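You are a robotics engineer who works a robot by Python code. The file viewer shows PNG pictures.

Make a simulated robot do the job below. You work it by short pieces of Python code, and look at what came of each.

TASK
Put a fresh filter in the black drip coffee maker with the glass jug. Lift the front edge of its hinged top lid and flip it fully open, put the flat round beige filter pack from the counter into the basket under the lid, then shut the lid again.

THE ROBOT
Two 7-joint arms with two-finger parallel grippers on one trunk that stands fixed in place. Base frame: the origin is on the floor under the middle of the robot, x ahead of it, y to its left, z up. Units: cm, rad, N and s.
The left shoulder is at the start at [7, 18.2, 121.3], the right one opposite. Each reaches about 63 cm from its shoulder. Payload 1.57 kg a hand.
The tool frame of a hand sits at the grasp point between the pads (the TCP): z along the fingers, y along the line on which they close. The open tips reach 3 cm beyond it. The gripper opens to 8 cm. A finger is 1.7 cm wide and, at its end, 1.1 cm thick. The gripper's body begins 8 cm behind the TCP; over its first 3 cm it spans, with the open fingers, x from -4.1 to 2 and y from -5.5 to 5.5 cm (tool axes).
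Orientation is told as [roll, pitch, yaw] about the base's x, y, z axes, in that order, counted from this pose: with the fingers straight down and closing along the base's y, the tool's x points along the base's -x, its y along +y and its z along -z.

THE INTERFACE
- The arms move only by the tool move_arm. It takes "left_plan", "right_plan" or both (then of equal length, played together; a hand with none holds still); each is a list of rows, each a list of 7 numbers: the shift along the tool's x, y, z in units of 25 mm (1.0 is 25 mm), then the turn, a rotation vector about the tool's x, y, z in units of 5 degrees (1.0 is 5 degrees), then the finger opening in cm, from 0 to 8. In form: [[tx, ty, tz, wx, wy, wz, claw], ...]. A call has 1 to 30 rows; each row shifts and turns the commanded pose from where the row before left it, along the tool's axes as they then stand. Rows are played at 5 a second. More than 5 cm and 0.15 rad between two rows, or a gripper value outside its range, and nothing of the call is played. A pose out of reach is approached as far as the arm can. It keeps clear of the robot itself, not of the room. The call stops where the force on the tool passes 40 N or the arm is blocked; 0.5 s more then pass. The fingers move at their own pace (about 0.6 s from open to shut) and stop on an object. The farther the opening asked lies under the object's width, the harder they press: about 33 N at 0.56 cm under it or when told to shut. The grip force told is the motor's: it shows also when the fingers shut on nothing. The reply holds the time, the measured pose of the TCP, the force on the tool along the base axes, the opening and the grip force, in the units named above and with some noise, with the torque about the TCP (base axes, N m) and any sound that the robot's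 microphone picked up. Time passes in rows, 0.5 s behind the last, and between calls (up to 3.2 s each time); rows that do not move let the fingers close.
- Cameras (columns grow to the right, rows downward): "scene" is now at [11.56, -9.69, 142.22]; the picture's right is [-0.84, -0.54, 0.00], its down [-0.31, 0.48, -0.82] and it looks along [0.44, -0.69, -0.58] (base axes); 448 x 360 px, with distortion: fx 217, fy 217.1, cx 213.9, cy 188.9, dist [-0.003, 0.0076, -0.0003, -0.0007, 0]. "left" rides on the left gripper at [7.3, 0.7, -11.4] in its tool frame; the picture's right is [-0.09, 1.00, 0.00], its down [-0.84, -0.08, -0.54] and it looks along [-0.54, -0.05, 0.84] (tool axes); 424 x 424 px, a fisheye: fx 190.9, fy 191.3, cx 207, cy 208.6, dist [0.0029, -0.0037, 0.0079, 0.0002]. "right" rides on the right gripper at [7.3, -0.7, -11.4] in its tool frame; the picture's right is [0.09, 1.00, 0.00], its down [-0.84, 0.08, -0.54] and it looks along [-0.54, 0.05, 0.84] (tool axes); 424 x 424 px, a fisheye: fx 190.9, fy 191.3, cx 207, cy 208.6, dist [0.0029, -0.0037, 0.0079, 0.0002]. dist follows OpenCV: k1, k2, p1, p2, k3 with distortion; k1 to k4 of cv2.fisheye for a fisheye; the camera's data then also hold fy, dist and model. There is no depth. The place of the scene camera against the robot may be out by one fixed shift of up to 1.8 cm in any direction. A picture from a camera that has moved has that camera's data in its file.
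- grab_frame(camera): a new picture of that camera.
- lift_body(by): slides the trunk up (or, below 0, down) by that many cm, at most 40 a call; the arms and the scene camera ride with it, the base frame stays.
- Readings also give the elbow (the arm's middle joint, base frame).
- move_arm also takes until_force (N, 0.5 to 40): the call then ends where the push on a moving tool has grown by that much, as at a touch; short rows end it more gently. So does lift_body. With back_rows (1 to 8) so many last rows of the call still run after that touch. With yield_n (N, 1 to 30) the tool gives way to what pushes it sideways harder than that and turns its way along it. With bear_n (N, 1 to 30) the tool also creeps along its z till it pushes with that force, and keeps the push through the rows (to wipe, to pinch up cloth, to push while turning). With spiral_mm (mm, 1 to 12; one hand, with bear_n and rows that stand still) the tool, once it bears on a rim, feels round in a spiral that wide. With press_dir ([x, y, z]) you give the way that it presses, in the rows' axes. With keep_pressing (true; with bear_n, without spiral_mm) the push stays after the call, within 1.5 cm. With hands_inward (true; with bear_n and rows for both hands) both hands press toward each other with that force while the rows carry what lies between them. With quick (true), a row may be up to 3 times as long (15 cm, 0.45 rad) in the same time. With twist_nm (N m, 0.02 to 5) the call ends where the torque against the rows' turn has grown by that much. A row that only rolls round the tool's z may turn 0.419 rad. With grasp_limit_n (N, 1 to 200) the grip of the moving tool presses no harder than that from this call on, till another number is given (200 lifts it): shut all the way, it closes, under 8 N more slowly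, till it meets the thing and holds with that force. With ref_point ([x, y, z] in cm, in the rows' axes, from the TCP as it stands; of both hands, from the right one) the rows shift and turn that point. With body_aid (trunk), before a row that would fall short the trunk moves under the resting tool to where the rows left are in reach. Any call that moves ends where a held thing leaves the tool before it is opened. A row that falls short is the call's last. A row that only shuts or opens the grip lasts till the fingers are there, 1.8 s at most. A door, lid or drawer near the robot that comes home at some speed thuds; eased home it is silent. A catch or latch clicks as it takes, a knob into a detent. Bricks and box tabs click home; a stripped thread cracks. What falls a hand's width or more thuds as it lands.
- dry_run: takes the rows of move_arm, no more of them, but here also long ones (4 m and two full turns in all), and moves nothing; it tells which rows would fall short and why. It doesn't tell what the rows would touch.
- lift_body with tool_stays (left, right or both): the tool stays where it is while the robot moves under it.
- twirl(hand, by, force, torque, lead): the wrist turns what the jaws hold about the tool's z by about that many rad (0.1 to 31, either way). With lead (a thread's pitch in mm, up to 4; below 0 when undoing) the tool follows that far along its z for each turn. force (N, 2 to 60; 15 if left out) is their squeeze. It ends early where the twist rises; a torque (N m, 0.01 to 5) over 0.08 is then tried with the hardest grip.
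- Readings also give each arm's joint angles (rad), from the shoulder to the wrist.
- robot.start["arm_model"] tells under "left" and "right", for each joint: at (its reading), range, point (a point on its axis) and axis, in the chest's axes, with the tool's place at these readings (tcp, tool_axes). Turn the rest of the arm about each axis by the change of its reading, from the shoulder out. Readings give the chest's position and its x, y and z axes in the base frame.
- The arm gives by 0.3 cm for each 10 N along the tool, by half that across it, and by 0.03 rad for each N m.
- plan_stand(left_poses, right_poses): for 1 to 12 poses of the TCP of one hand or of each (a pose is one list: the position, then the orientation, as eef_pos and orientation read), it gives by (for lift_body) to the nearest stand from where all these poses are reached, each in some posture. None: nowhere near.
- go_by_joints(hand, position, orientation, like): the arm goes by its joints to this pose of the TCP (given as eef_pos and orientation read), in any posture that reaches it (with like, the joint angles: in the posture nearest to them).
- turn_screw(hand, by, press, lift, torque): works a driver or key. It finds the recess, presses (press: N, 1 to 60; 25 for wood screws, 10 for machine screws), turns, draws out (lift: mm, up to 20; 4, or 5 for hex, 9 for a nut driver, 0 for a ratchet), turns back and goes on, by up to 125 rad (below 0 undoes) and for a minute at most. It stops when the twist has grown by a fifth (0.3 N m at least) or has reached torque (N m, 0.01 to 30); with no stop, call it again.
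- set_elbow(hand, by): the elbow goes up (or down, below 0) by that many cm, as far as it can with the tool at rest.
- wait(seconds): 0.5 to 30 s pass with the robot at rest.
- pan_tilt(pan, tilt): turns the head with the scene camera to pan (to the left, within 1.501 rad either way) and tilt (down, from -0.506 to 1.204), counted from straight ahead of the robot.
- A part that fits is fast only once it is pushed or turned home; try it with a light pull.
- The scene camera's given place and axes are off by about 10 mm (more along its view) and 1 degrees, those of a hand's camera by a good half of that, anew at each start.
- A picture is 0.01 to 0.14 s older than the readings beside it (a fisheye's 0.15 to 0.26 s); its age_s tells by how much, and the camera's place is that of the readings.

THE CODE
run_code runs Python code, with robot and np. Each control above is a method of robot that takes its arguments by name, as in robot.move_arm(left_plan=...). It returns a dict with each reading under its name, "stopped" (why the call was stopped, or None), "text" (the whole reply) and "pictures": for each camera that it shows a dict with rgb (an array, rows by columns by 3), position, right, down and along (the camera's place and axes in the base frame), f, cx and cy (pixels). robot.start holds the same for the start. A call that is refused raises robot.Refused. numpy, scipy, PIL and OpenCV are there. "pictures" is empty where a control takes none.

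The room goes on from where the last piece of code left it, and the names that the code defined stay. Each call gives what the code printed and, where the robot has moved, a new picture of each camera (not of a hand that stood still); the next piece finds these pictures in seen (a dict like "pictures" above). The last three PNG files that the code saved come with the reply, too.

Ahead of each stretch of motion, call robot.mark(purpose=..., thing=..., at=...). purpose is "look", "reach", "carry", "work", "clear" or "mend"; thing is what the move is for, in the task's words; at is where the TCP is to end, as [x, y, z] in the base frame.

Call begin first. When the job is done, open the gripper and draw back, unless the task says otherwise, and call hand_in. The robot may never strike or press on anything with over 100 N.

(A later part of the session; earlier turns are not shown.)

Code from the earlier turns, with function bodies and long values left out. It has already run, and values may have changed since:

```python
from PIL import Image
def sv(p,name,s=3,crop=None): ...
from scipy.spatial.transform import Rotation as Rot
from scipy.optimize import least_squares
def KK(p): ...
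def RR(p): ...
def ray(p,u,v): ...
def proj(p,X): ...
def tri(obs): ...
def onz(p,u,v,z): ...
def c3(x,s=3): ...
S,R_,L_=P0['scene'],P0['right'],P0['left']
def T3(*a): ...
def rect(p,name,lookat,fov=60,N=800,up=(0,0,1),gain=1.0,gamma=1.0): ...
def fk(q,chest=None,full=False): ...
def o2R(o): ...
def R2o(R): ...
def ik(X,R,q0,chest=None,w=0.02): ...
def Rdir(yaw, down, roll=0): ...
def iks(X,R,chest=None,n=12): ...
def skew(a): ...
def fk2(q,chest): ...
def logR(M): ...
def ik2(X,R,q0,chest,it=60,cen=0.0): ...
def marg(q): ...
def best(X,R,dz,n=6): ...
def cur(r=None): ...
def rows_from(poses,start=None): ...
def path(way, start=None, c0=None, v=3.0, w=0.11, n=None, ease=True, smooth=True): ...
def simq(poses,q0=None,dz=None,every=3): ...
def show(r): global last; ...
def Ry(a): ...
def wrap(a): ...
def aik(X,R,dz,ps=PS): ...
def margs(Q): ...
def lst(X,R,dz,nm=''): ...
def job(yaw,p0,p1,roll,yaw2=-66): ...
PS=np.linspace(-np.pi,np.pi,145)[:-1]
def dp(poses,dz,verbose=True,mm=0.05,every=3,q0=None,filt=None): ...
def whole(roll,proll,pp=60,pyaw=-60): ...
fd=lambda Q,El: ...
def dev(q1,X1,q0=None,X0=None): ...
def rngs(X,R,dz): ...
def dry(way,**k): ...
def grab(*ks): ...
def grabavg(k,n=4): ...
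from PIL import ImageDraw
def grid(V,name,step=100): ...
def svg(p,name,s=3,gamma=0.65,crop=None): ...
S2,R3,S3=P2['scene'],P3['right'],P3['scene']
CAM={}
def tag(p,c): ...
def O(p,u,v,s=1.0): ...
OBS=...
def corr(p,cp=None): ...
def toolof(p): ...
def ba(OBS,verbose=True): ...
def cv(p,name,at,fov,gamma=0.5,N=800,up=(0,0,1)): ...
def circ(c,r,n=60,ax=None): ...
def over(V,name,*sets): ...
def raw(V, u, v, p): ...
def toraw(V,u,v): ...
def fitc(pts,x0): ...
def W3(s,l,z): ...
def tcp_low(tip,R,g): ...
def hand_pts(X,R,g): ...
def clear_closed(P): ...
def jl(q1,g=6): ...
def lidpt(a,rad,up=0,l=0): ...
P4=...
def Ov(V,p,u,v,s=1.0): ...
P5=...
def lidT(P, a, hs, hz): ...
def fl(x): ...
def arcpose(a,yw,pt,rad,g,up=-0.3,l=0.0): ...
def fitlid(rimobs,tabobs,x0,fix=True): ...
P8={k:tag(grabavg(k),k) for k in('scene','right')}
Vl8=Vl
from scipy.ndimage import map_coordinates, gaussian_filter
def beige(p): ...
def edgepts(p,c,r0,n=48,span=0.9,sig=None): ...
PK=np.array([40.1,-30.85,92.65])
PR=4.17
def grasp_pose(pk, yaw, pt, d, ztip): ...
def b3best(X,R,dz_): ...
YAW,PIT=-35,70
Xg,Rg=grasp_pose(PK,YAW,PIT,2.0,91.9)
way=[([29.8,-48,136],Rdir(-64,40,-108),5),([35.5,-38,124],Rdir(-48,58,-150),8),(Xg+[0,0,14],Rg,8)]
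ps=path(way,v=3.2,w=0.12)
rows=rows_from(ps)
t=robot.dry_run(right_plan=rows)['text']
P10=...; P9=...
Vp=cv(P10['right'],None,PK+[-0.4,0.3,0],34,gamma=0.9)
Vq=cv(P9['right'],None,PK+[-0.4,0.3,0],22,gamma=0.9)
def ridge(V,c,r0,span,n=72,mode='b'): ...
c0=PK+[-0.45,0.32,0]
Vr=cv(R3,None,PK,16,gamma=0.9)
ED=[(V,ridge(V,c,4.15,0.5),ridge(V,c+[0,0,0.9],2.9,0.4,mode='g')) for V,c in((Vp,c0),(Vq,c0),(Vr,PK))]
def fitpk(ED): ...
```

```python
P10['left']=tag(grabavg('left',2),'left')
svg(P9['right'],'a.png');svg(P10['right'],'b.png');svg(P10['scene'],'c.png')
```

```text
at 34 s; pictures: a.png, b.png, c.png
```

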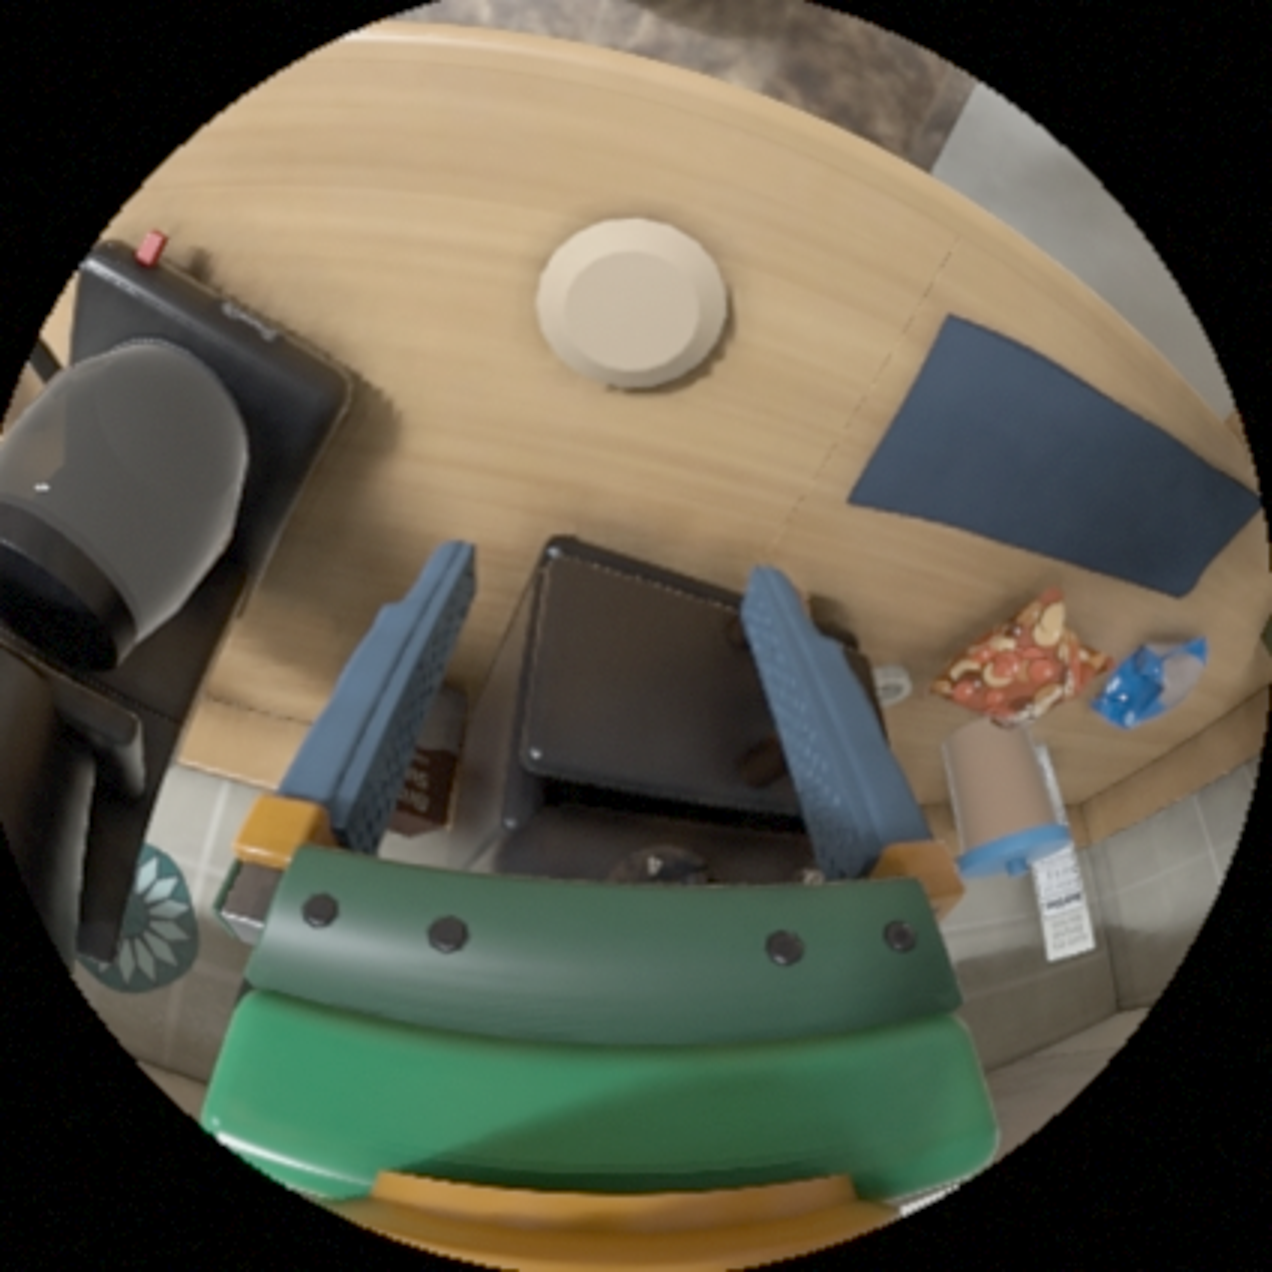

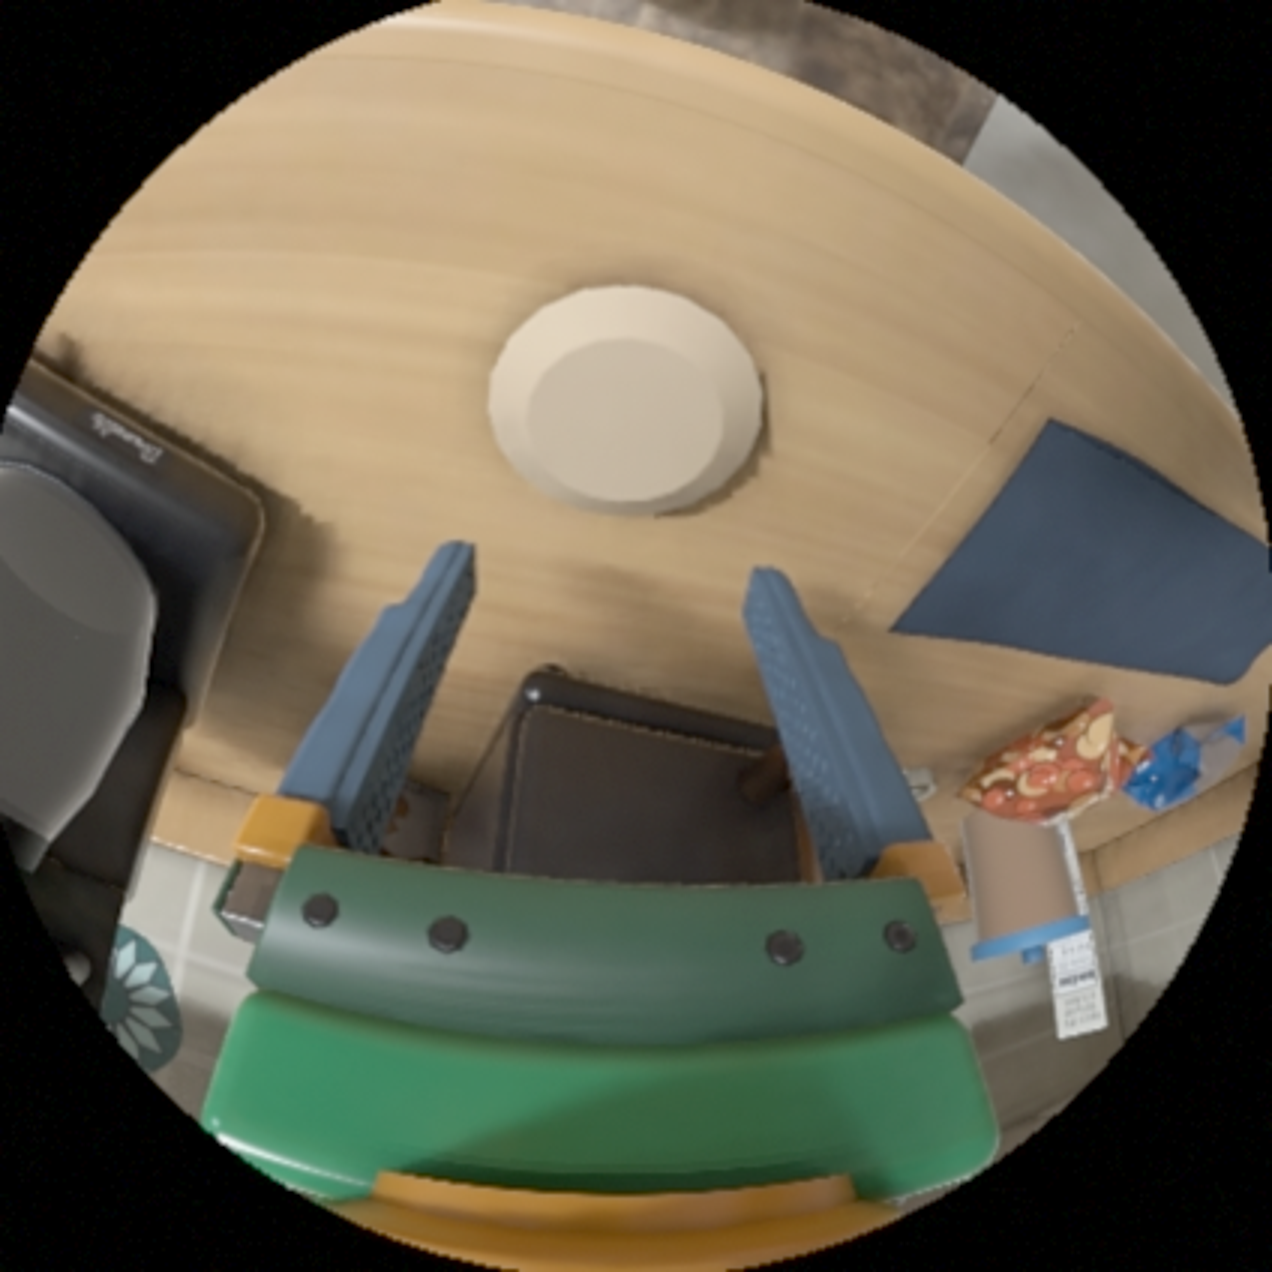

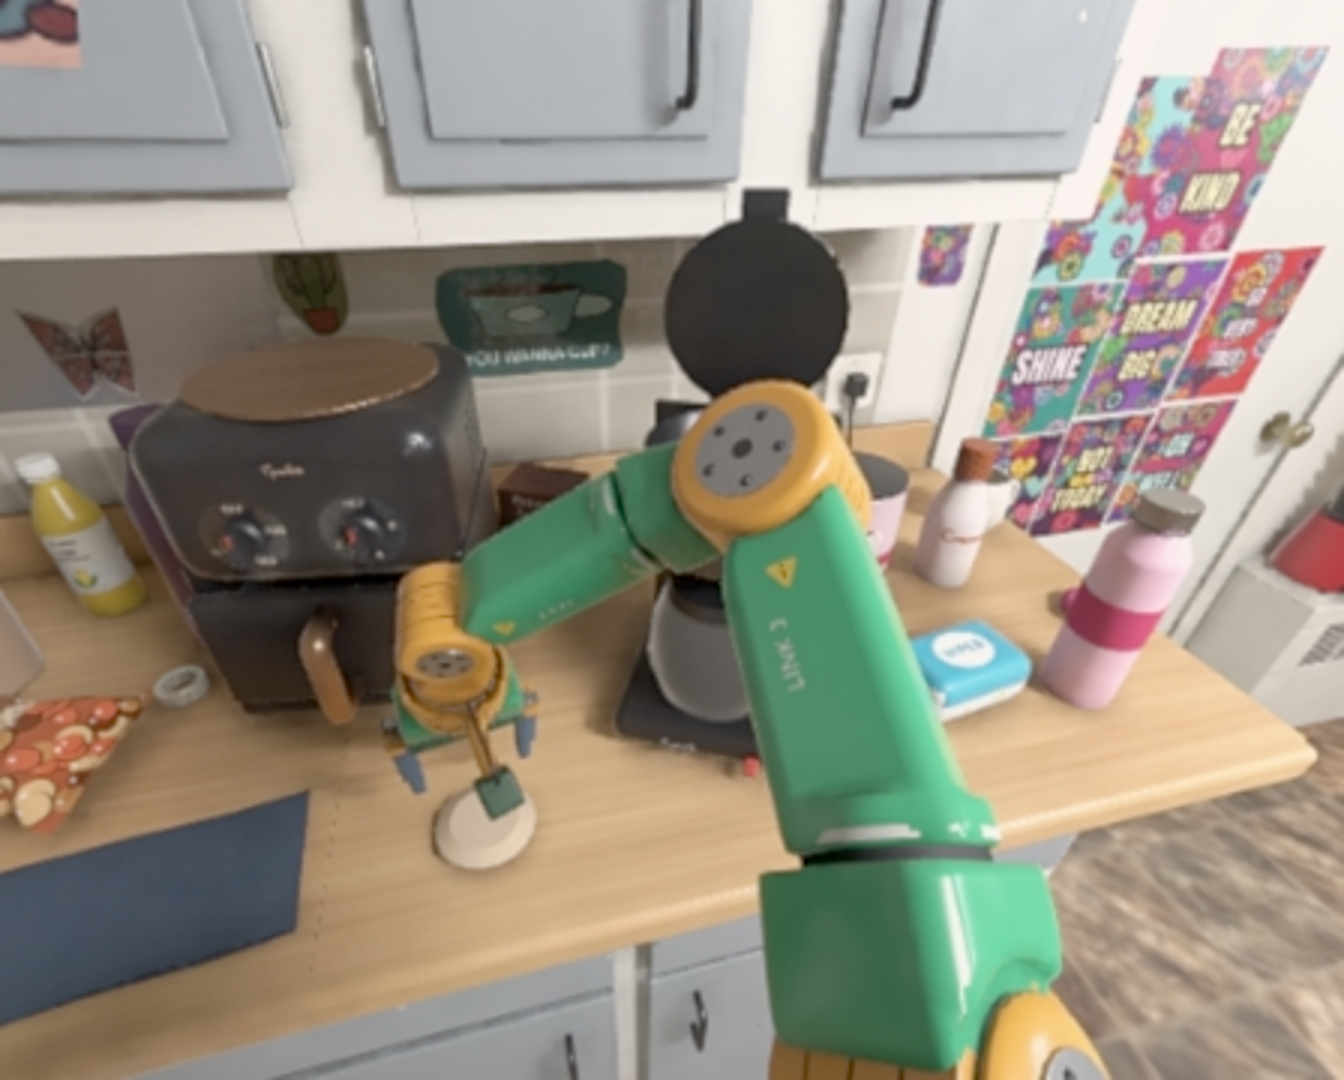

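```python
R9,R10,S10=P9['right'],P10['right'],P10['scene']
OBS['cl1']+=[O(R9,847,501),O(R10,890,630),O(S10,308,791)]
OBS['cl2']+=[O(R9,948,314),O(R10,1052,418),O(S10,296,930)]
OBS['sw']+=[O(R9,152,248,1.5),O(S10,751,766)]
OBS['tape']+=[O(R9,890,685,2),O(S10,181,682)]
OBS['cl3']=[O(R9,1184,598,1.5),O(R10,1236,684,1.5),O(R_,768,790,1.5),O(L_,557,780,1.5)]
OBS['cactus']+=[O(S10,321,319,1.5)]
OBS['oL']=[O(S10,743,189,.7),Ov(Vl8,P8['right'],413,134,.7)]
OBS['oR']=[O(S10,790,189,.7),Ov(Vl8,P8['right'],556,120,.7)]
def rawpts(V,p,E): 
    pc_=corr(p);return np.array([proj(pc_,sum(ray(V,u,v)))[0] for u,v,w in E])
PKO=[]
for (V,E,T),p in zip(ED,(R10,R9,R3)):
    if p is R9: E=E[[np.hypot(*(onz(V,u,v,92.65)[:2]-c0[:2]))>3.9 and not(v<200) for u,v,w in E]]
    PKO.append((p,rawpts(V,p,E[::3]),rawpts(V,p,T[T[:,2]>np.percentile(T[:,2],45)][::3])))
FIX=[(R_,(471,543),R_,-3.985),(R_,(757,568),R_,3.985),(R3,(506,544),R3,-3),(R3,(723,565),R3,3)]
def ba2(verbose=True):
    names=list(OBS);X0=np.array([tri([(corr(o[0]),o[1],o[2]) for o in OBS[n]])[0] for n in names])
    vs={}
    for n in names:
        for o in OBS[n]: vs[id(o[0])]=o[0]
    vi={k:i for i,k in enumerate(vs)};nv=len(vs)
    byv={k:[(j,o[1],o[2],o[3]) for j,n in enumerate(names) for o in OBS[n] if id(o[0])==k] for k in vs}
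    def un(x): return dict(scene=x[:6],right=x[6:12],left=x[12:18]),x[18:24],x[24:30],x[30:30+3*nv].reshape(-1,3),x[30+3*nv:].reshape(-1,3)
    def f(x):
        cp,ex,pk,dv,X=un(x);res=[];CC={}
        for k,p in vs.items():
            q=corr(p,cp);q['position']=q['position']+dv[vi[k]];CC[k]=q;A=np.array(byv[k])
            res+=list(((proj(q,X[A[:,0].astype(int)])-A[:,1:3])/(0.6*A[:,3:4])).ravel())
        for p,(u,v),pt,y in FIX:
            t,Rt=toolof(pt);res+=list((proj(corr(p,cp),t+Rt@[ex[0],y,ex[1]])[0]-[c3(u),c3(v)])/1.0)
        t,Rt=toolof(R3);q=corr(R3,cp)
        for (u,v),y in (((320,910),-ex[2]),((448,934),-ex[3]),((785,946),ex[3]),((901,936),ex[2])):
            res+=list((proj(q,t+Rt@[ex[4],y,ex[5]])[0]-[c3(u),c3(v)])/1.0)
        for p,(u,v) in ((S2,(617,505)),(S3,(620,595))): res+=list((proj(CC[id(p)],t+Rt@[0,-3.6,3])[0]-[c3(u),c3(v)])/1.5)
        t,Rt=toolof(R10)
        for y,(u,v) in ((4.3,(419,790)),(-4.3,(524,754))): res+=list((proj(CC[id(S10)],t+Rt@[0.3,y,3])[0]-[c3(u),c3(v)])/1.2)
        for (p,_,_),(DE,DT) in zip(PKO,PKD):
            q=CC[id(p)];o=q['position']
            for D_,z_,r_ in((DE,pk[2],pk[3]),(DT,pk[4],pk[5])):
                d=D_@RR(q).T;Pw=o+d*((z_-o[2])/d[:,2:3]);res+=list((np.hypot(Pw[:,0]-pk[0],Pw[:,1]-pk[1])-r_)/(0.004*np.linalg.norm(o-pk[:3])))
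        res+=list((X[names.index('pack')]-pk[[0,1,4]])/0.02)
        res+=list(cp['scene'][:3]/0.015)+list(cp['scene'][3:]/1.2)+list(dv.ravel()/0.12)
        for k in('right','left'): res+=list(cp[k][:3]/0.008)+list(cp[k][3:]/0.4)
        res+=[(ex[0]-0.6)/0.2,(ex[1]-3)/0.15,(ex[4]-1.8)/0.5,(ex[5]+8)/1.5]
        return np.array(res)
    PKD=[[np.array([RR(p).T@ray(p,u,v)[1] for u,v in A]) for A in(E,T)] for p,E,T in PKO]
    s=least_squares(f,np.r_[CAM['scene'],CAM['right'],CAM['left'],0.8,3,3.5,1.9,1.8,-8.5,40.3,-30.9,91.6,4.3,92.4,3,np.zeros(3*nv),X0.ravel()],loss='soft_l1',max_nfev=25)
    cp,ex,pk,dv,X=un(s.x);CAM.update(cp);sd=np.sqrt(np.diag(np.linalg.inv(s.jac.T@s.jac)))
    for k in cp: print(k,np.degrees(cp[k][:3]),cp[k][3:])
    print(ex,'cost',s.cost,'pack',pk,sd[24:30]);print('dv R10',dv[vi[id(R10)]],np.abs(dv).max())
    for n,P,d in zip(names,X,sd[30+3*nv:].reshape(-1,3)): print(n,P,'sd',d)
    return dict(zip(names,X)),pk,{k:dv[i] for k,i in vi.items()}
CAM_old={k:v.copy() for k,v in CAM.items()}
PTS2,pk,DV=ba2()
```

```text
scene [-0.32  1.16  0.8 ] [ 0.15 -1.24 -1.38]
right [ 0.29  0.3  -0.1 ] [ 0.17 -0.25 -0.32]
left [-0.05  0.2  -0.47] [ 0.22  0.24 -0.03]
[ 0.89  2.87  3.48  1.91  1.72 -8.71] cost 52.72645610308169 pack [ 40.29 -30.92  91.88   4.27  92.63   2.96] [0.12 0.1  0.29 0.04 0.28 0.03]
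dv R10 [ 0.06 -0.05  0.08] 0.19117056490909717
pack [ 40.29 -30.92  92.62] sd [0.12 0.1  0.28]
cl1 [ 57.09 -25.11  90.98] sd [0.26 0.15 0.32]
cl2 [ 46.77 -16.68  91.34] sd [0.2  0.13 0.29]
sw [ 22.63 -47.35  93.24] sd [0.11 0.24 0.37]
fry [ 50.64 -42.02  92.27] sd [0.26 0.25 0.47]
sBR [ 57.15 -71.04 103.66] sd [1.   1.55 1.21]
sFL [ 64.52 -61.78 103.52] sd [1.57 1.55 1.6 ]
sBL [ 65.69 -68.07 104.13] sd [1.53 1.76 1.43]
door [ 32.01 -72.53 137.78] sd [0.31 0.94 0.28]
tFL [ 28.82 -45.11 121.9 ] sd [0.1  0.24 0.24]
tFR [ 25.66 -46.26 121.7 ] sd [0.12 0.22 0.22]
tBL [ 29.41 -46.55 122.27] sd [0.11 0.27 0.24]
tBR [ 26.2  -47.87 121.97] sd [0.12 0.26 0.23]
shL [ 35.8  -48.25 111.64] sd [0.17 0.44 0.48]
shR [ 21.93 -53.23 111.11] sd [0.16 0.64 0.59]
col [ 39.6  -57.7  121.91] sd [0.55 1.77 1.  ]
tape [ 79.12 -26.14  92.63] sd [1.31 0.37 1.06]
cactus [ 87.51 -59.34 121.52] sd [1.27 0.93 0.47]
cl3 [80.86  6.25 92.1 ] sd [0.61 0.38 0.43]
oL [ 33.34 -59.84 138.19] sd [0.16 0.56 0.25]
oR [ 30.28 -60.85 138.06] sd [0.16 0.45 0.2 ]
at 34 s; pictures: none, as the robot has not moved
```

```python
PK=pk[:3].copy();PR=pk[3]
Xg,Rg=grasp_pose(PK,YAW,PIT,2.25,91.75);X,R=cur();print(X,Xg)
ps=[(X+(Xg-X)*s,Rg,c) for s,c in((0.12,7.3),(0.36,7.3),(0.62,8),(0.85,8),(1,8))]
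ps+=[(Xg-[0,0,0.13*k],Rg,8) for k in range(1,10)]
ps.append((ps[-1][0]+[0,0,0.14],Rg,8))
rows=rows_from(ps);t=robot.dry_run(right_plan=rows)['text'];print(t)
robot.mark(purpose='reach',thing='flat round beige filter pack',at=(Xg-[0,0,0.6]).tolist())
r=robot.move_arm(right_plan=rows,until_force=3,back_rows=1);show(r)
X,R=cur();print('corner',X+3*R[:,2]+0.85*R[:,0])
P11={k:tag(grabavg(k),k) for k in('right',)}
Va=cv(P11['right'],None,PK,50,gamma=0.9);over(Va,'a.png',circ(PK,PR),circ(PK+[0,0,0.75],2.96))
```

```text
[ 41.74 -31.9   99.02] [ 41.99 -32.11  94.86]
every row is in reach
None {'time_s': 37.9, 'right_eef_pos': [42.11, -31.95, 94.11], 'right_orientation': [0.001, -0.347, -0.609], 'right_contact_force': [0.1, 0.5, -0.2], 'right_torque': [-0.01, 0.01, -0.01], 'right_opening': 8.01, 'right_finger_force': 0.1, 'right_joint angles': [-1.007, 2.335, 0.387, 1.698, -1.651, 0.723, -1.688], 'right_elbow': [21.34, -33.56, 127.11], "right joints allow a turn about the tool's z of": [4.712, -1.222], 'chest position': [0.33, -0.06, 120.39]}
> a touch in row 13; it went on from row 15
> stops so far: 1
corner [ 42.29 -32.07  91.  ]
at 38 s; pictures: scene, right, a.png
```

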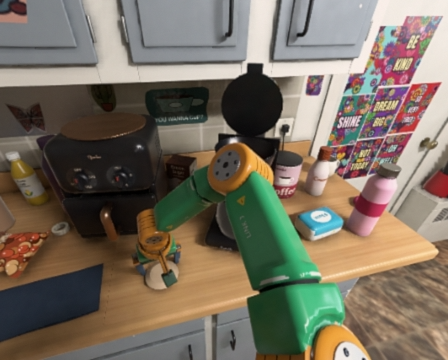

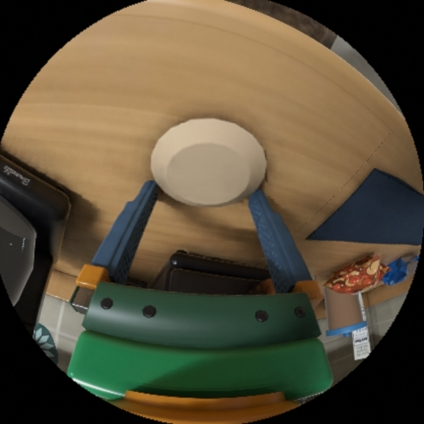

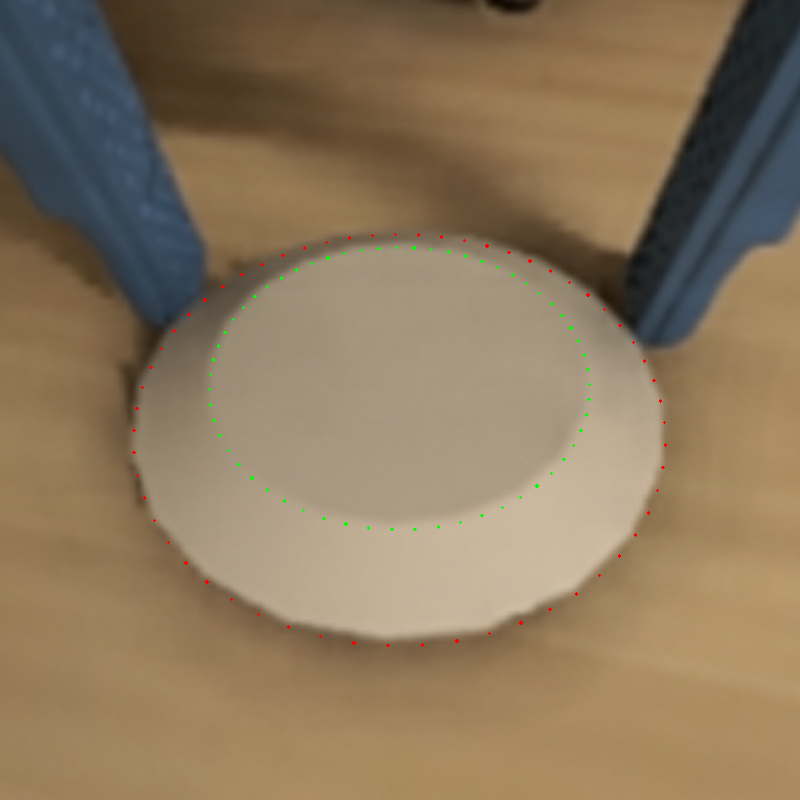

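```python
p=P11['right'];Va=cv(p,None,PK,50,gamma=0.9)
E=ridge(Va,PK+[0.05,-0.05,0],4.22,0.25);T=ridge(Va,PK+[0.05,-0.05,0.75],2.9,0.3,mode='g')
t,Rt=toolof(p);f_=np.array([np.cos(np.radians(YAW)),np.sin(np.radians(YAW)),0])
for z in(91.6,91.75,91.9):
    P=np.array([onz(Va,u,v,z) for u,v,_ in E]);s=least_squares(lambda x:np.hypot(P[:,0]-x[0],P[:,1]-x[1])-x[2],[40,-30.7,4.1],loss='soft_l1',f_scale=0.03)
    c=np.r_[s.x[:2],z];e=t+0.87*Rt[:,0];e=e+Rt[:,2]*(z-e[2])/Rt[2,2]
    print(z,s.x,'tool',Rt.T@(c-t),'d',(e-c)@f_,'chord d',np.sqrt(s.x[2]**2-16))
zz=np.linspace(-3,2.9,30);Fe=np.array([t+Rt@[x_,y_,z_] for x_ in(0.87,-0.87) for y_ in(-4,4) for z_ in zz])
over(Va,'a.png',circ(c,s.x[2]),Fe)
```

```text
91.6 [ 40.6  -31.1    4.39] tool [2.45 0.02 1.98] d 1.6817785361565452 chord d 1.799760012727535
91.75 [ 40.49 -31.03   4.33] tool [2.52 0.02 1.79] d 1.7582821591155013 chord d 1.647554674049776
91.9 [ 40.38 -30.96   4.27] tool [2.6  0.01 1.61] d 1.834785920323497 chord d 1.4822256420866706
at 38 s; pictures: a.png
```

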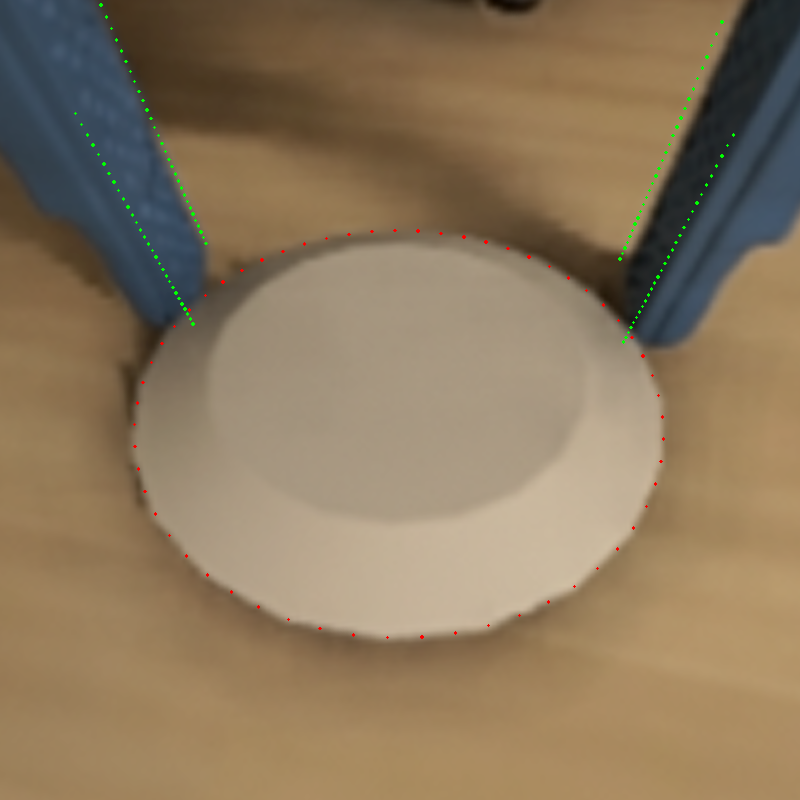

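```python
X,R=cur();ps=[(X-0.2*f_+0.1*R[:,1],R,8),(X-0.42*f_+0.11*R[:,1],R,8),(X-0.42*f_+0.11*R[:,1],R,8),(X-0.42*f_+0.11*R[:,1],R,7.0),(X-0.42*f_+0.11*R[:,1],R,7.0)]
robot.mark(purpose='reach',thing='flat round beige filter pack',at=ps[-1][0].tolist())
r=robot.move_arm(right_plan=rows_from(ps),grasp_limit_n=7);show(r)
P12={k:tag(grabavg(k,2),k) for k in('right',)}
Va=cv(P12['right'],None,PK,50,gamma=0.9);over(Va,'a.png',circ(c,s.x[2]))
```

```text
None {'time_s': 39.7, 'right_eef_pos': [41.69, -31.81, 94.27], 'right_orientation': [0.001, -0.344, -0.61], 'right_contact_force': [0.3, 0.4, -0.4], 'right_mean force': [0.01, 0.09, -0.15], 'right_torque': [0.0, -0.03, -0.01], 'right_opening': 6.89, 'right_finger_force': 0.2, 'right_joint angles': [-0.997, 2.332, 0.382, 1.721, -1.662, 0.724, -1.67], 'right_elbow': [21.23, -33.42, 127.23], "right joints allow a turn about the tool's z of": [4.712, -1.222], 'chest position': [0.32, -0.05, 120.39]}
> stops so far: 1
at 40 s; pictures: scene, right, a.png
```

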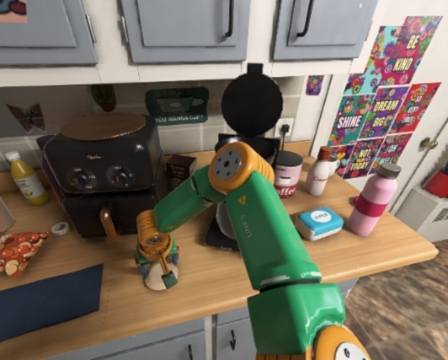

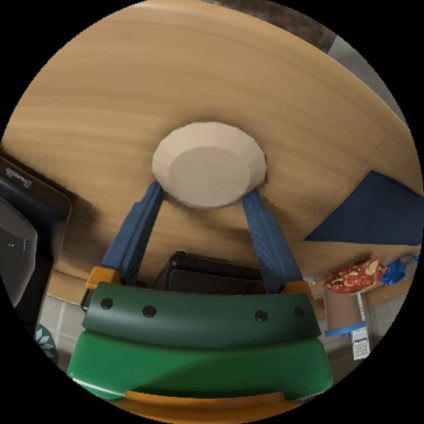

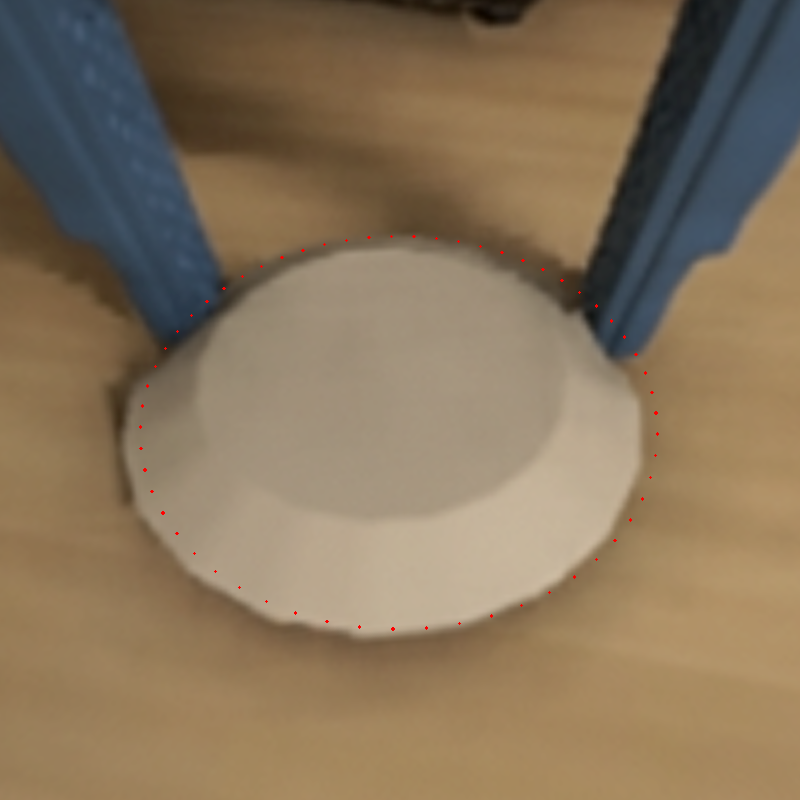

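```python
X,R=cur();ps=[(X,R,6.0),(X,R,6.0),(X,R,6.0)]
r=robot.move_arm(right_plan=[[0,0,0,0,0,0,6.0]]*2,grasp_limit_n=7);show(r)
P13={k:tag(grabavg(k,3),k) for k in('right','scene','left')}
Va=cv(P13['right'],None,PK,50,gamma=0.9);over(Va,'a.png',circ(c,s.x[2]))
Vb=cv(P13['left'],'b.png',PK,16,gamma=0.9);Vc=cv(P13['scene'],'c.png',PK,16,gamma=0.9)
```

```text
stopped in row 2 (right hand): the held thing left the tool; the commanded pose is now the measured one {'time_s': 41.8, 'right_eef_pos': [41.77, -31.77, 94.3], 'right_orientation': [-0.004, -0.351, -0.609], 'right_contact_force': [0.3, -0.1, 0.7], 'right_mean force': [-0.03, -0.07, 0.08], 'right_torque': [0.03, -0.05, 0.0], 'right_opening': 6.16, 'right_finger_force': 5.5, 'right_joint angles': [-0.997, 2.342, 0.38, 1.724, -1.672, 0.726, -1.649], 'right_elbow': [21.5, -33.23, 127.42], "right joints allow a turn about the tool's z of": [4.712, -1.222], 'chest position': [0.31, -0.06, 120.39]}
> stops so far: 1
> stopped in row 2 (right hand): the held thing left the tool; the commanded pose is now the measured one
at 42 s; pictures: scene, right, a.png, b.png, c.png
```

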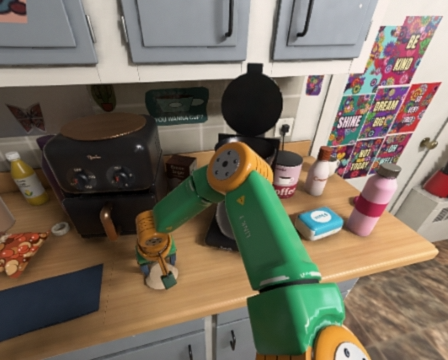

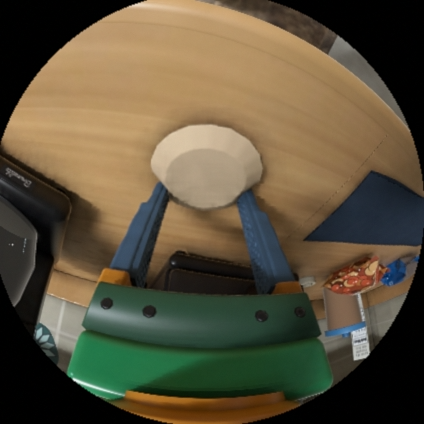

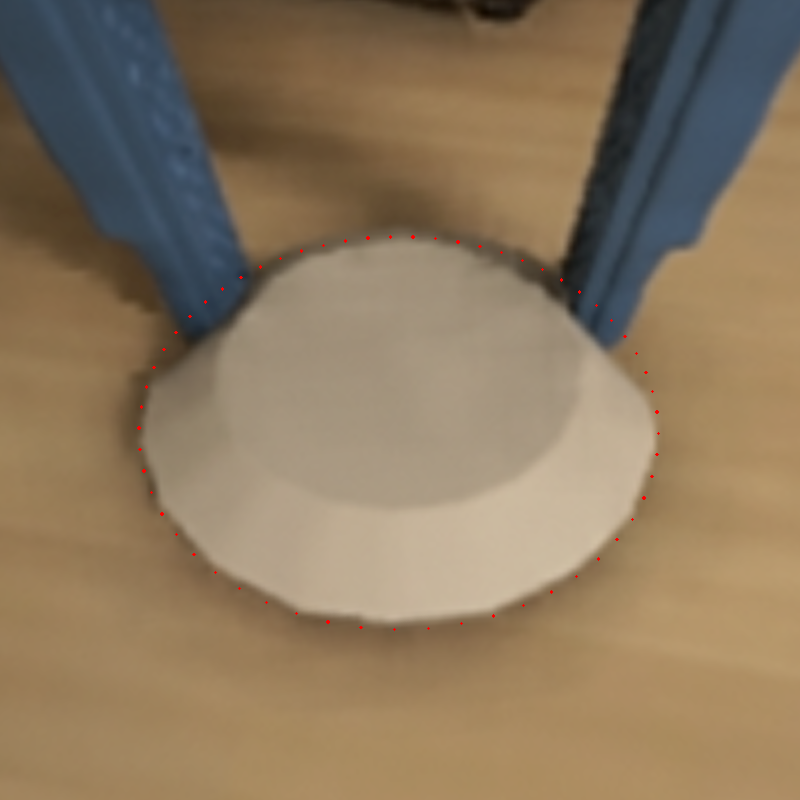

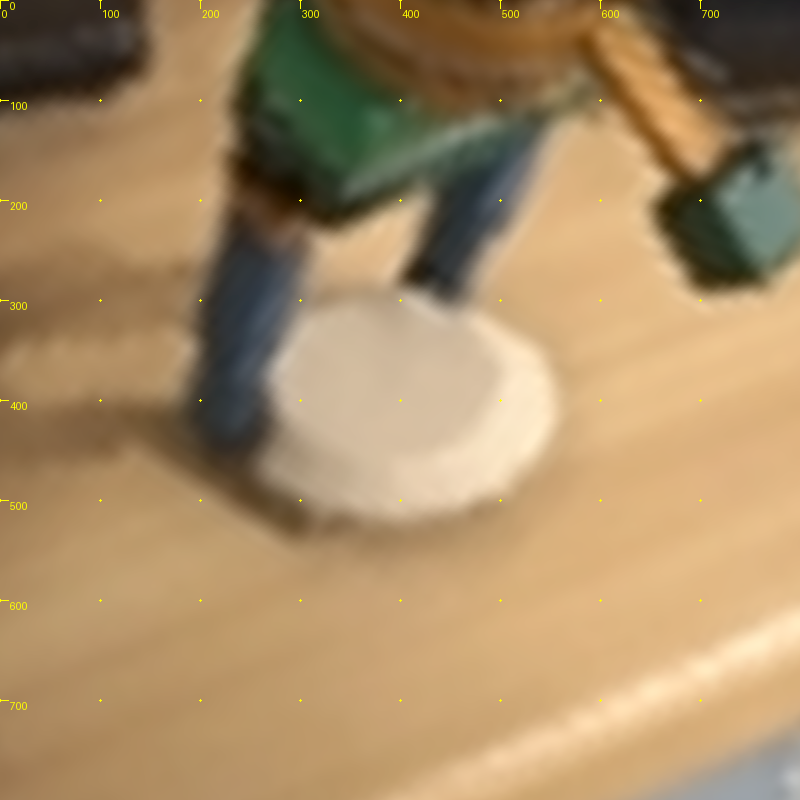

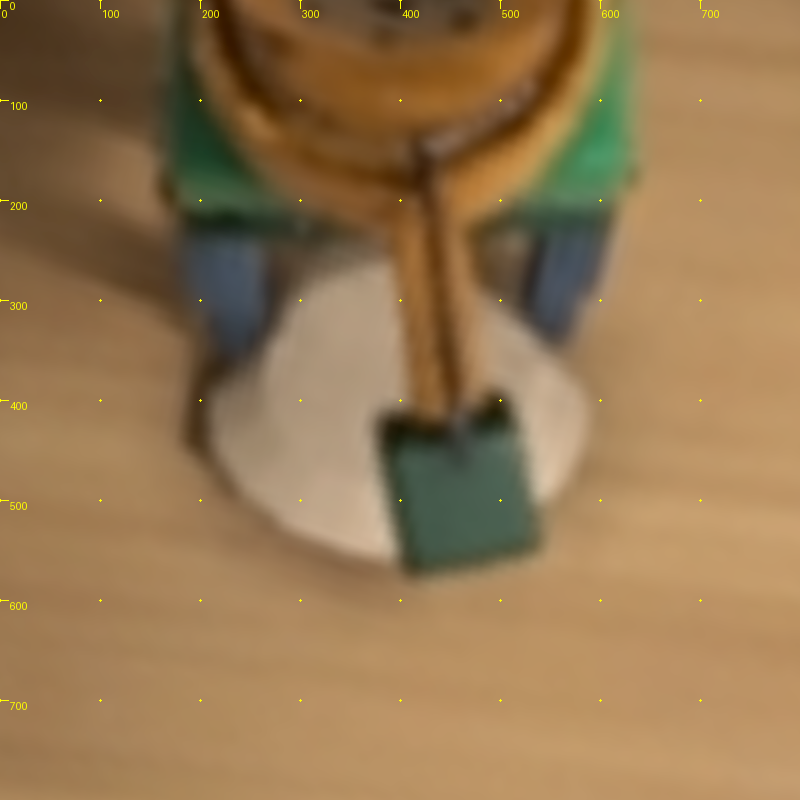

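```python
r=robot.wait(seconds=0.5);show(r)
if r['right_finger_force']>2.5:
    robot.mark(purpose='carry',thing='flat round beige filter pack',at=(cur()[0]+[0,0,10]).tolist())
    r=robot.lift_body(by=10);show(r)
P14={k:tag(grabavg(k,3),k) for k in('right','left')}
X,R=cur();pc0=X+R@[2.4,0,1.8]
Va=cv(P14['right'],'a.png',pc0,50,gamma=0.9);Vb=cv(P14['left'],'b.png',pc0,16,gamma=0.9)
```

```text
None {'time_s': 42.4, 'right_eef_pos': [41.8, -31.8, 94.25], 'right_orientation': [-0.006, -0.348, -0.606], 'right_contact_force': [0.2, 0.0, 0.7], 'right_mean force': [-0.33, -0.07, 0.23], 'right_torque': [-0.01, 0.0, 0.01], 'right_opening': 5.85, 'right_finger_force': 3.2, 'right_joint angles': [-1.0, 2.344, 0.38, 1.721, -1.672, 0.724, -1.653], 'right_elbow': [21.5, -33.23, 127.42], 'chest position': [0.31, -0.04, 120.39]}
> stops so far: 1
None {'time_s': 44.4, 'right_eef_pos': [41.82, -31.7, 104.04], 'right_orientation': [-0.006, -0.348, -0.606], 'right_contact_force': [0.6, 0.3, 0.4], 'right_torque': [0.02, -0.01, -0.07], 'right_opening': 6.02, 'right_finger_force': 0.4, 'right_joint angles': [-0.995, 2.342, 0.38, 1.726, -1.672, 0.73, -1.649], 'right_elbow': [21.33, -32.99, 136.76], 'chest position': [0.35, -0.16, 130.15]}
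> stops so far: 1
at 44 s; pictures: scene, right, left, a.png, b.png
```

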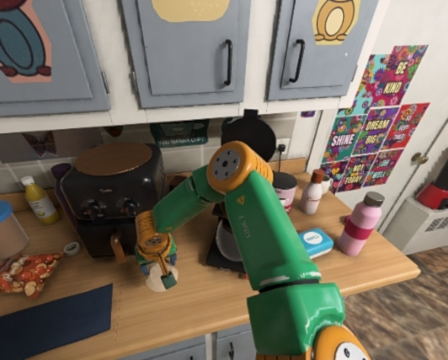

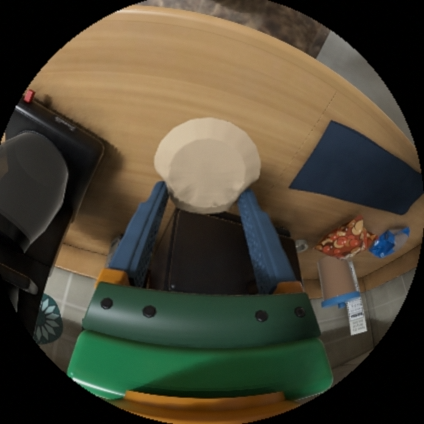

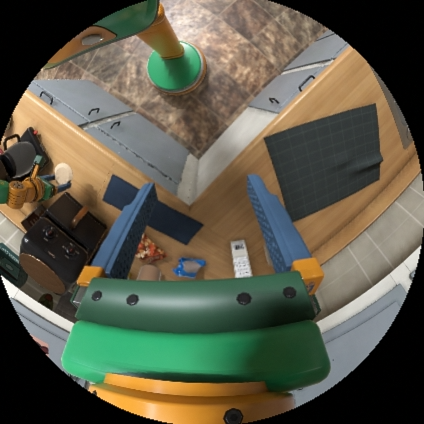

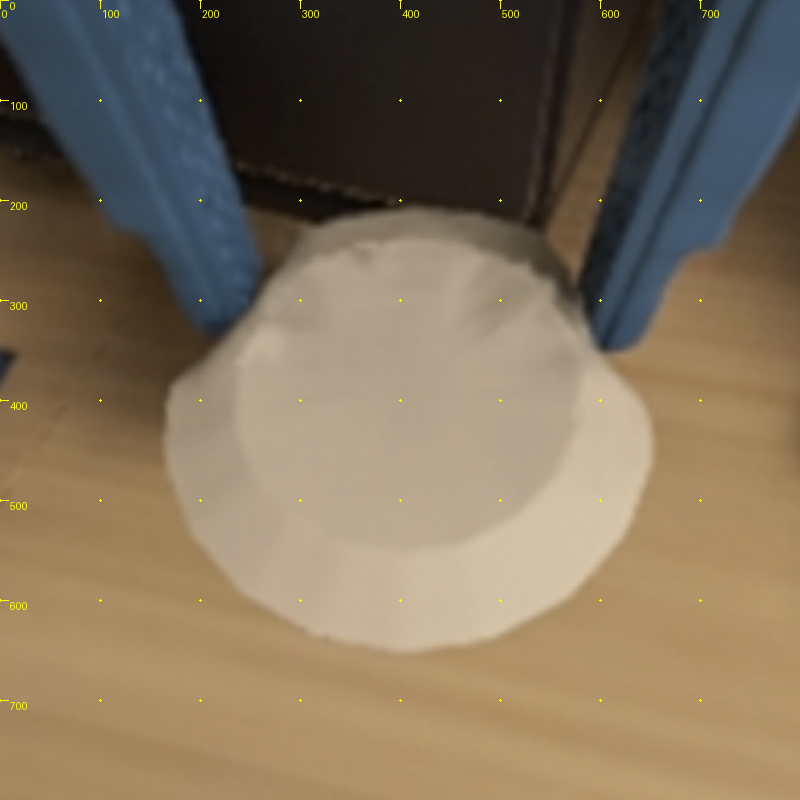

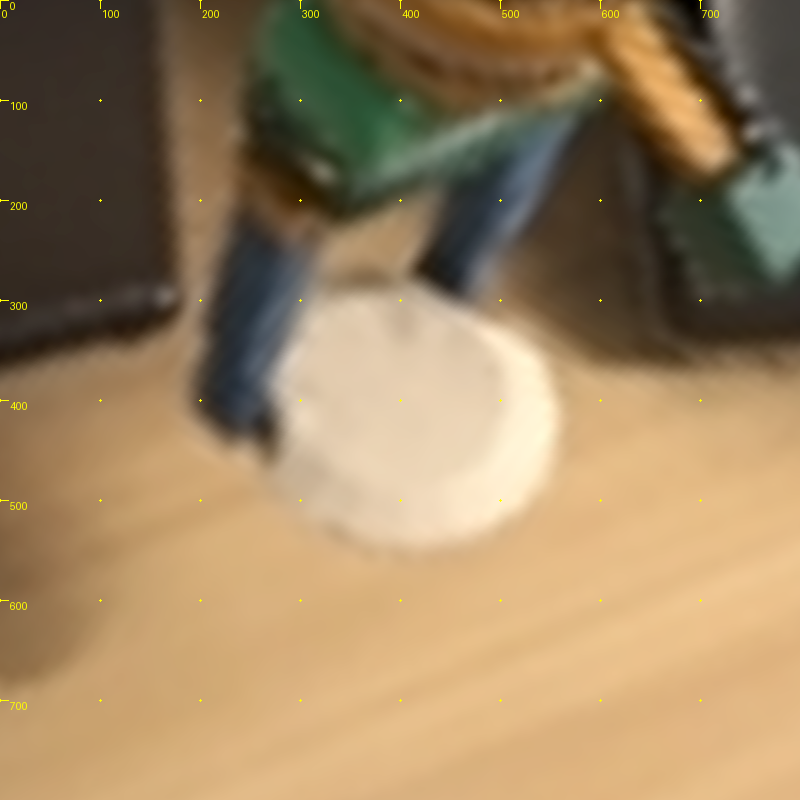

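```python
P15={k:tag(grabavg(k,3),k) for k in('right','left','scene')}
Va2=cv(P15['right'],'a.png',pc0,50,gamma=0.9);Vb2=cv(P15['left'],None,pc0,16,gamma=0.9);Vc2=cv(P15['scene'],None,pc0,18,gamma=0.9)
print(np.abs(P15['right']['rgb'][100:230,140:280].astype(int)-P14['right']['rgb'][100:230,140:280]).mean())
# top flat (r 2.96) and near rim (r 4.3) as a tilted disc
t,Rt=toolof(P14['right']);ly=Rt[:,1]
def disc(x,r,dz_):
    Rd=Rot.from_rotvec(x[3]*ly+x[4]*f_).as_matrix();return x[:3]+(circ([0,0,dz_],r,361))@Rd.T
ob=[(Va,2.96,0.75,[(236,420),(262,485),(320,532),(400,549),(480,533),(550,485),(582,410),(420,240),(330,258)]),(Va,4.3,0,[(166,455),(193,535),(248,598),(325,637),(410,652),(495,637),(572,595),(628,530)]),(Vb,4.3,0,[(558,420),(535,485),(480,530),(410,548),(345,535)])]
def fd_(x): return [np.linalg.norm(proj(V,disc(x,r_,dz_))-p,axis=1).min()/5 for V,r_,dz_,pts in ob for p in pts]
s=least_squares(fd_,np.r_[pc0,-0.2,0],diff_step=None,x_scale=[1,1,1,.1,.1]);print(s.x,np.degrees(s.x[3:]),np.round(s.fun,1));print('in tool',Rt.T@(s.x[:3]-t))
over(Vb2,'b.png',disc(s.x,4.3,0)[::6],disc(s.x,2.96,.75)[::6]);over(Vc2,'c.png',disc(s.x,4.3,0)[::6],disc(s.x,2.96,.75)[::6]);xd=s.x
```

```text
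1.1048351648351649
[ 40.74 -31.12 101.03  -0.23  -0.02] [-12.9   -1.09] [0.5 0.4 0.6 0.1 0.3 0.1 0.4 0.3 0.3 0.4 0.1 0.3 0.2 0.7 0.4 0.3 0.3 0.6 0.9 0.4 0.3 0.5]
in tool [ 2.21 -0.03  2.51]
at 44 s; pictures: a.png, b.png, c.png
```

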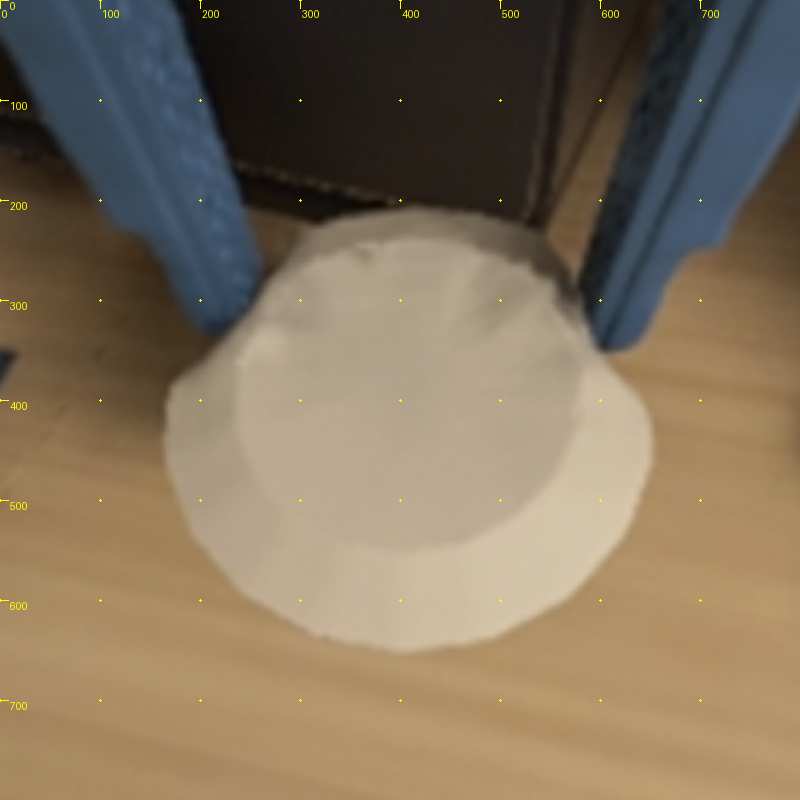

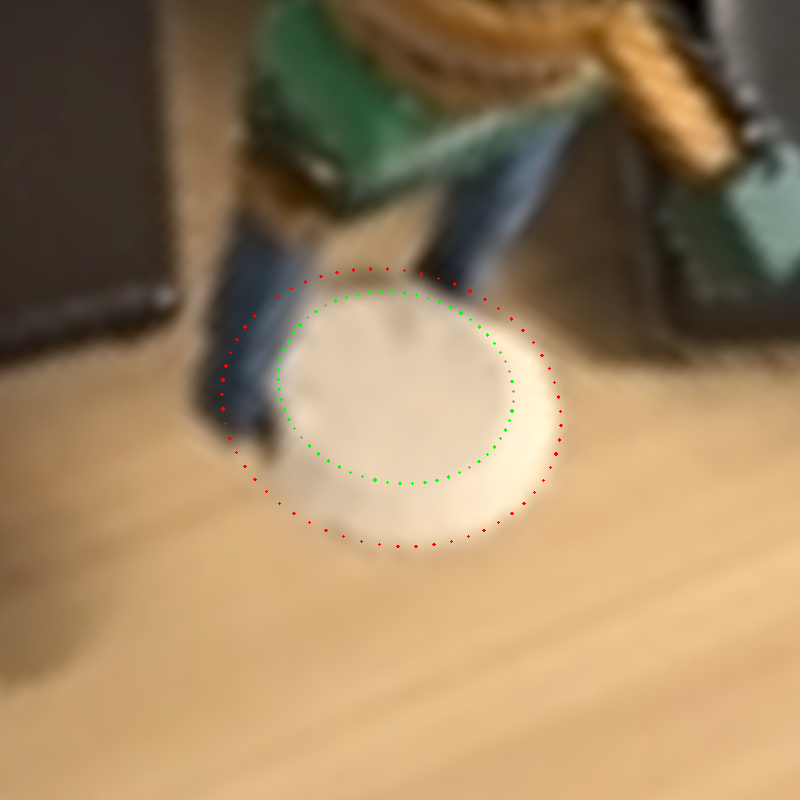

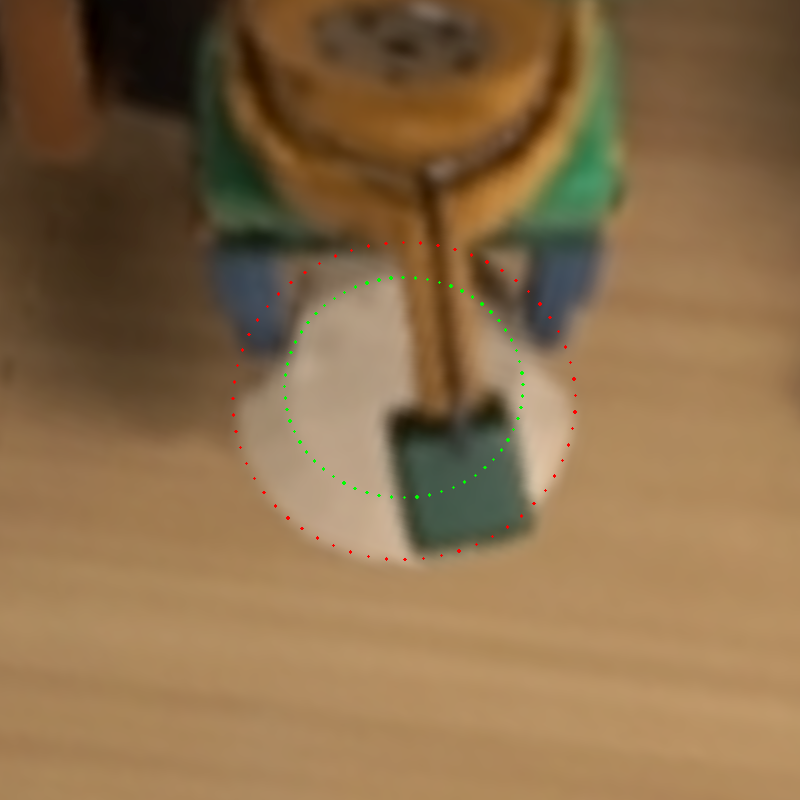

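```python
Vk=cv(P5['right'],None,W3(0,0,118),42,gamma=0.5);Vk8=cv(P8['right'],None,W3(0,0,118),42,gamma=0.5);Vd=cv(P4['right'],None,W3(-1,0,116),56,gamma=0.5);Ve=cv(P5['scene'],None,W3(0,0,116),20,gamma=0.5)
def enh(V):
    V=dict(V);g_=gaussian_filter(V['rgb'].astype(float).mean(2),4);V['rgb']=np.repeat(np.clip((g_-5)*3.2,0,255).astype(np.uint8)[...,None],3,2);return V
over(enh(Vk8),'a.png',circ(W3(0,0,121.1),7.15),circ(W3(0,0,112),4.8))
over(Vd,'b.png',circ(W3(0,0,121.1),7.15),circ(W3(0,0,111.3),5.0),circ(W3(0,0,116.2),6.08))
over(Ve,'c.png',circ(W3(0,0,121.1),7.15),circ(W3(0,0,111.3),5.0),circ(W3(0,0,116.2),6.08))
```

```text
at 44 s; pictures: a.png, b.png, c.png
```

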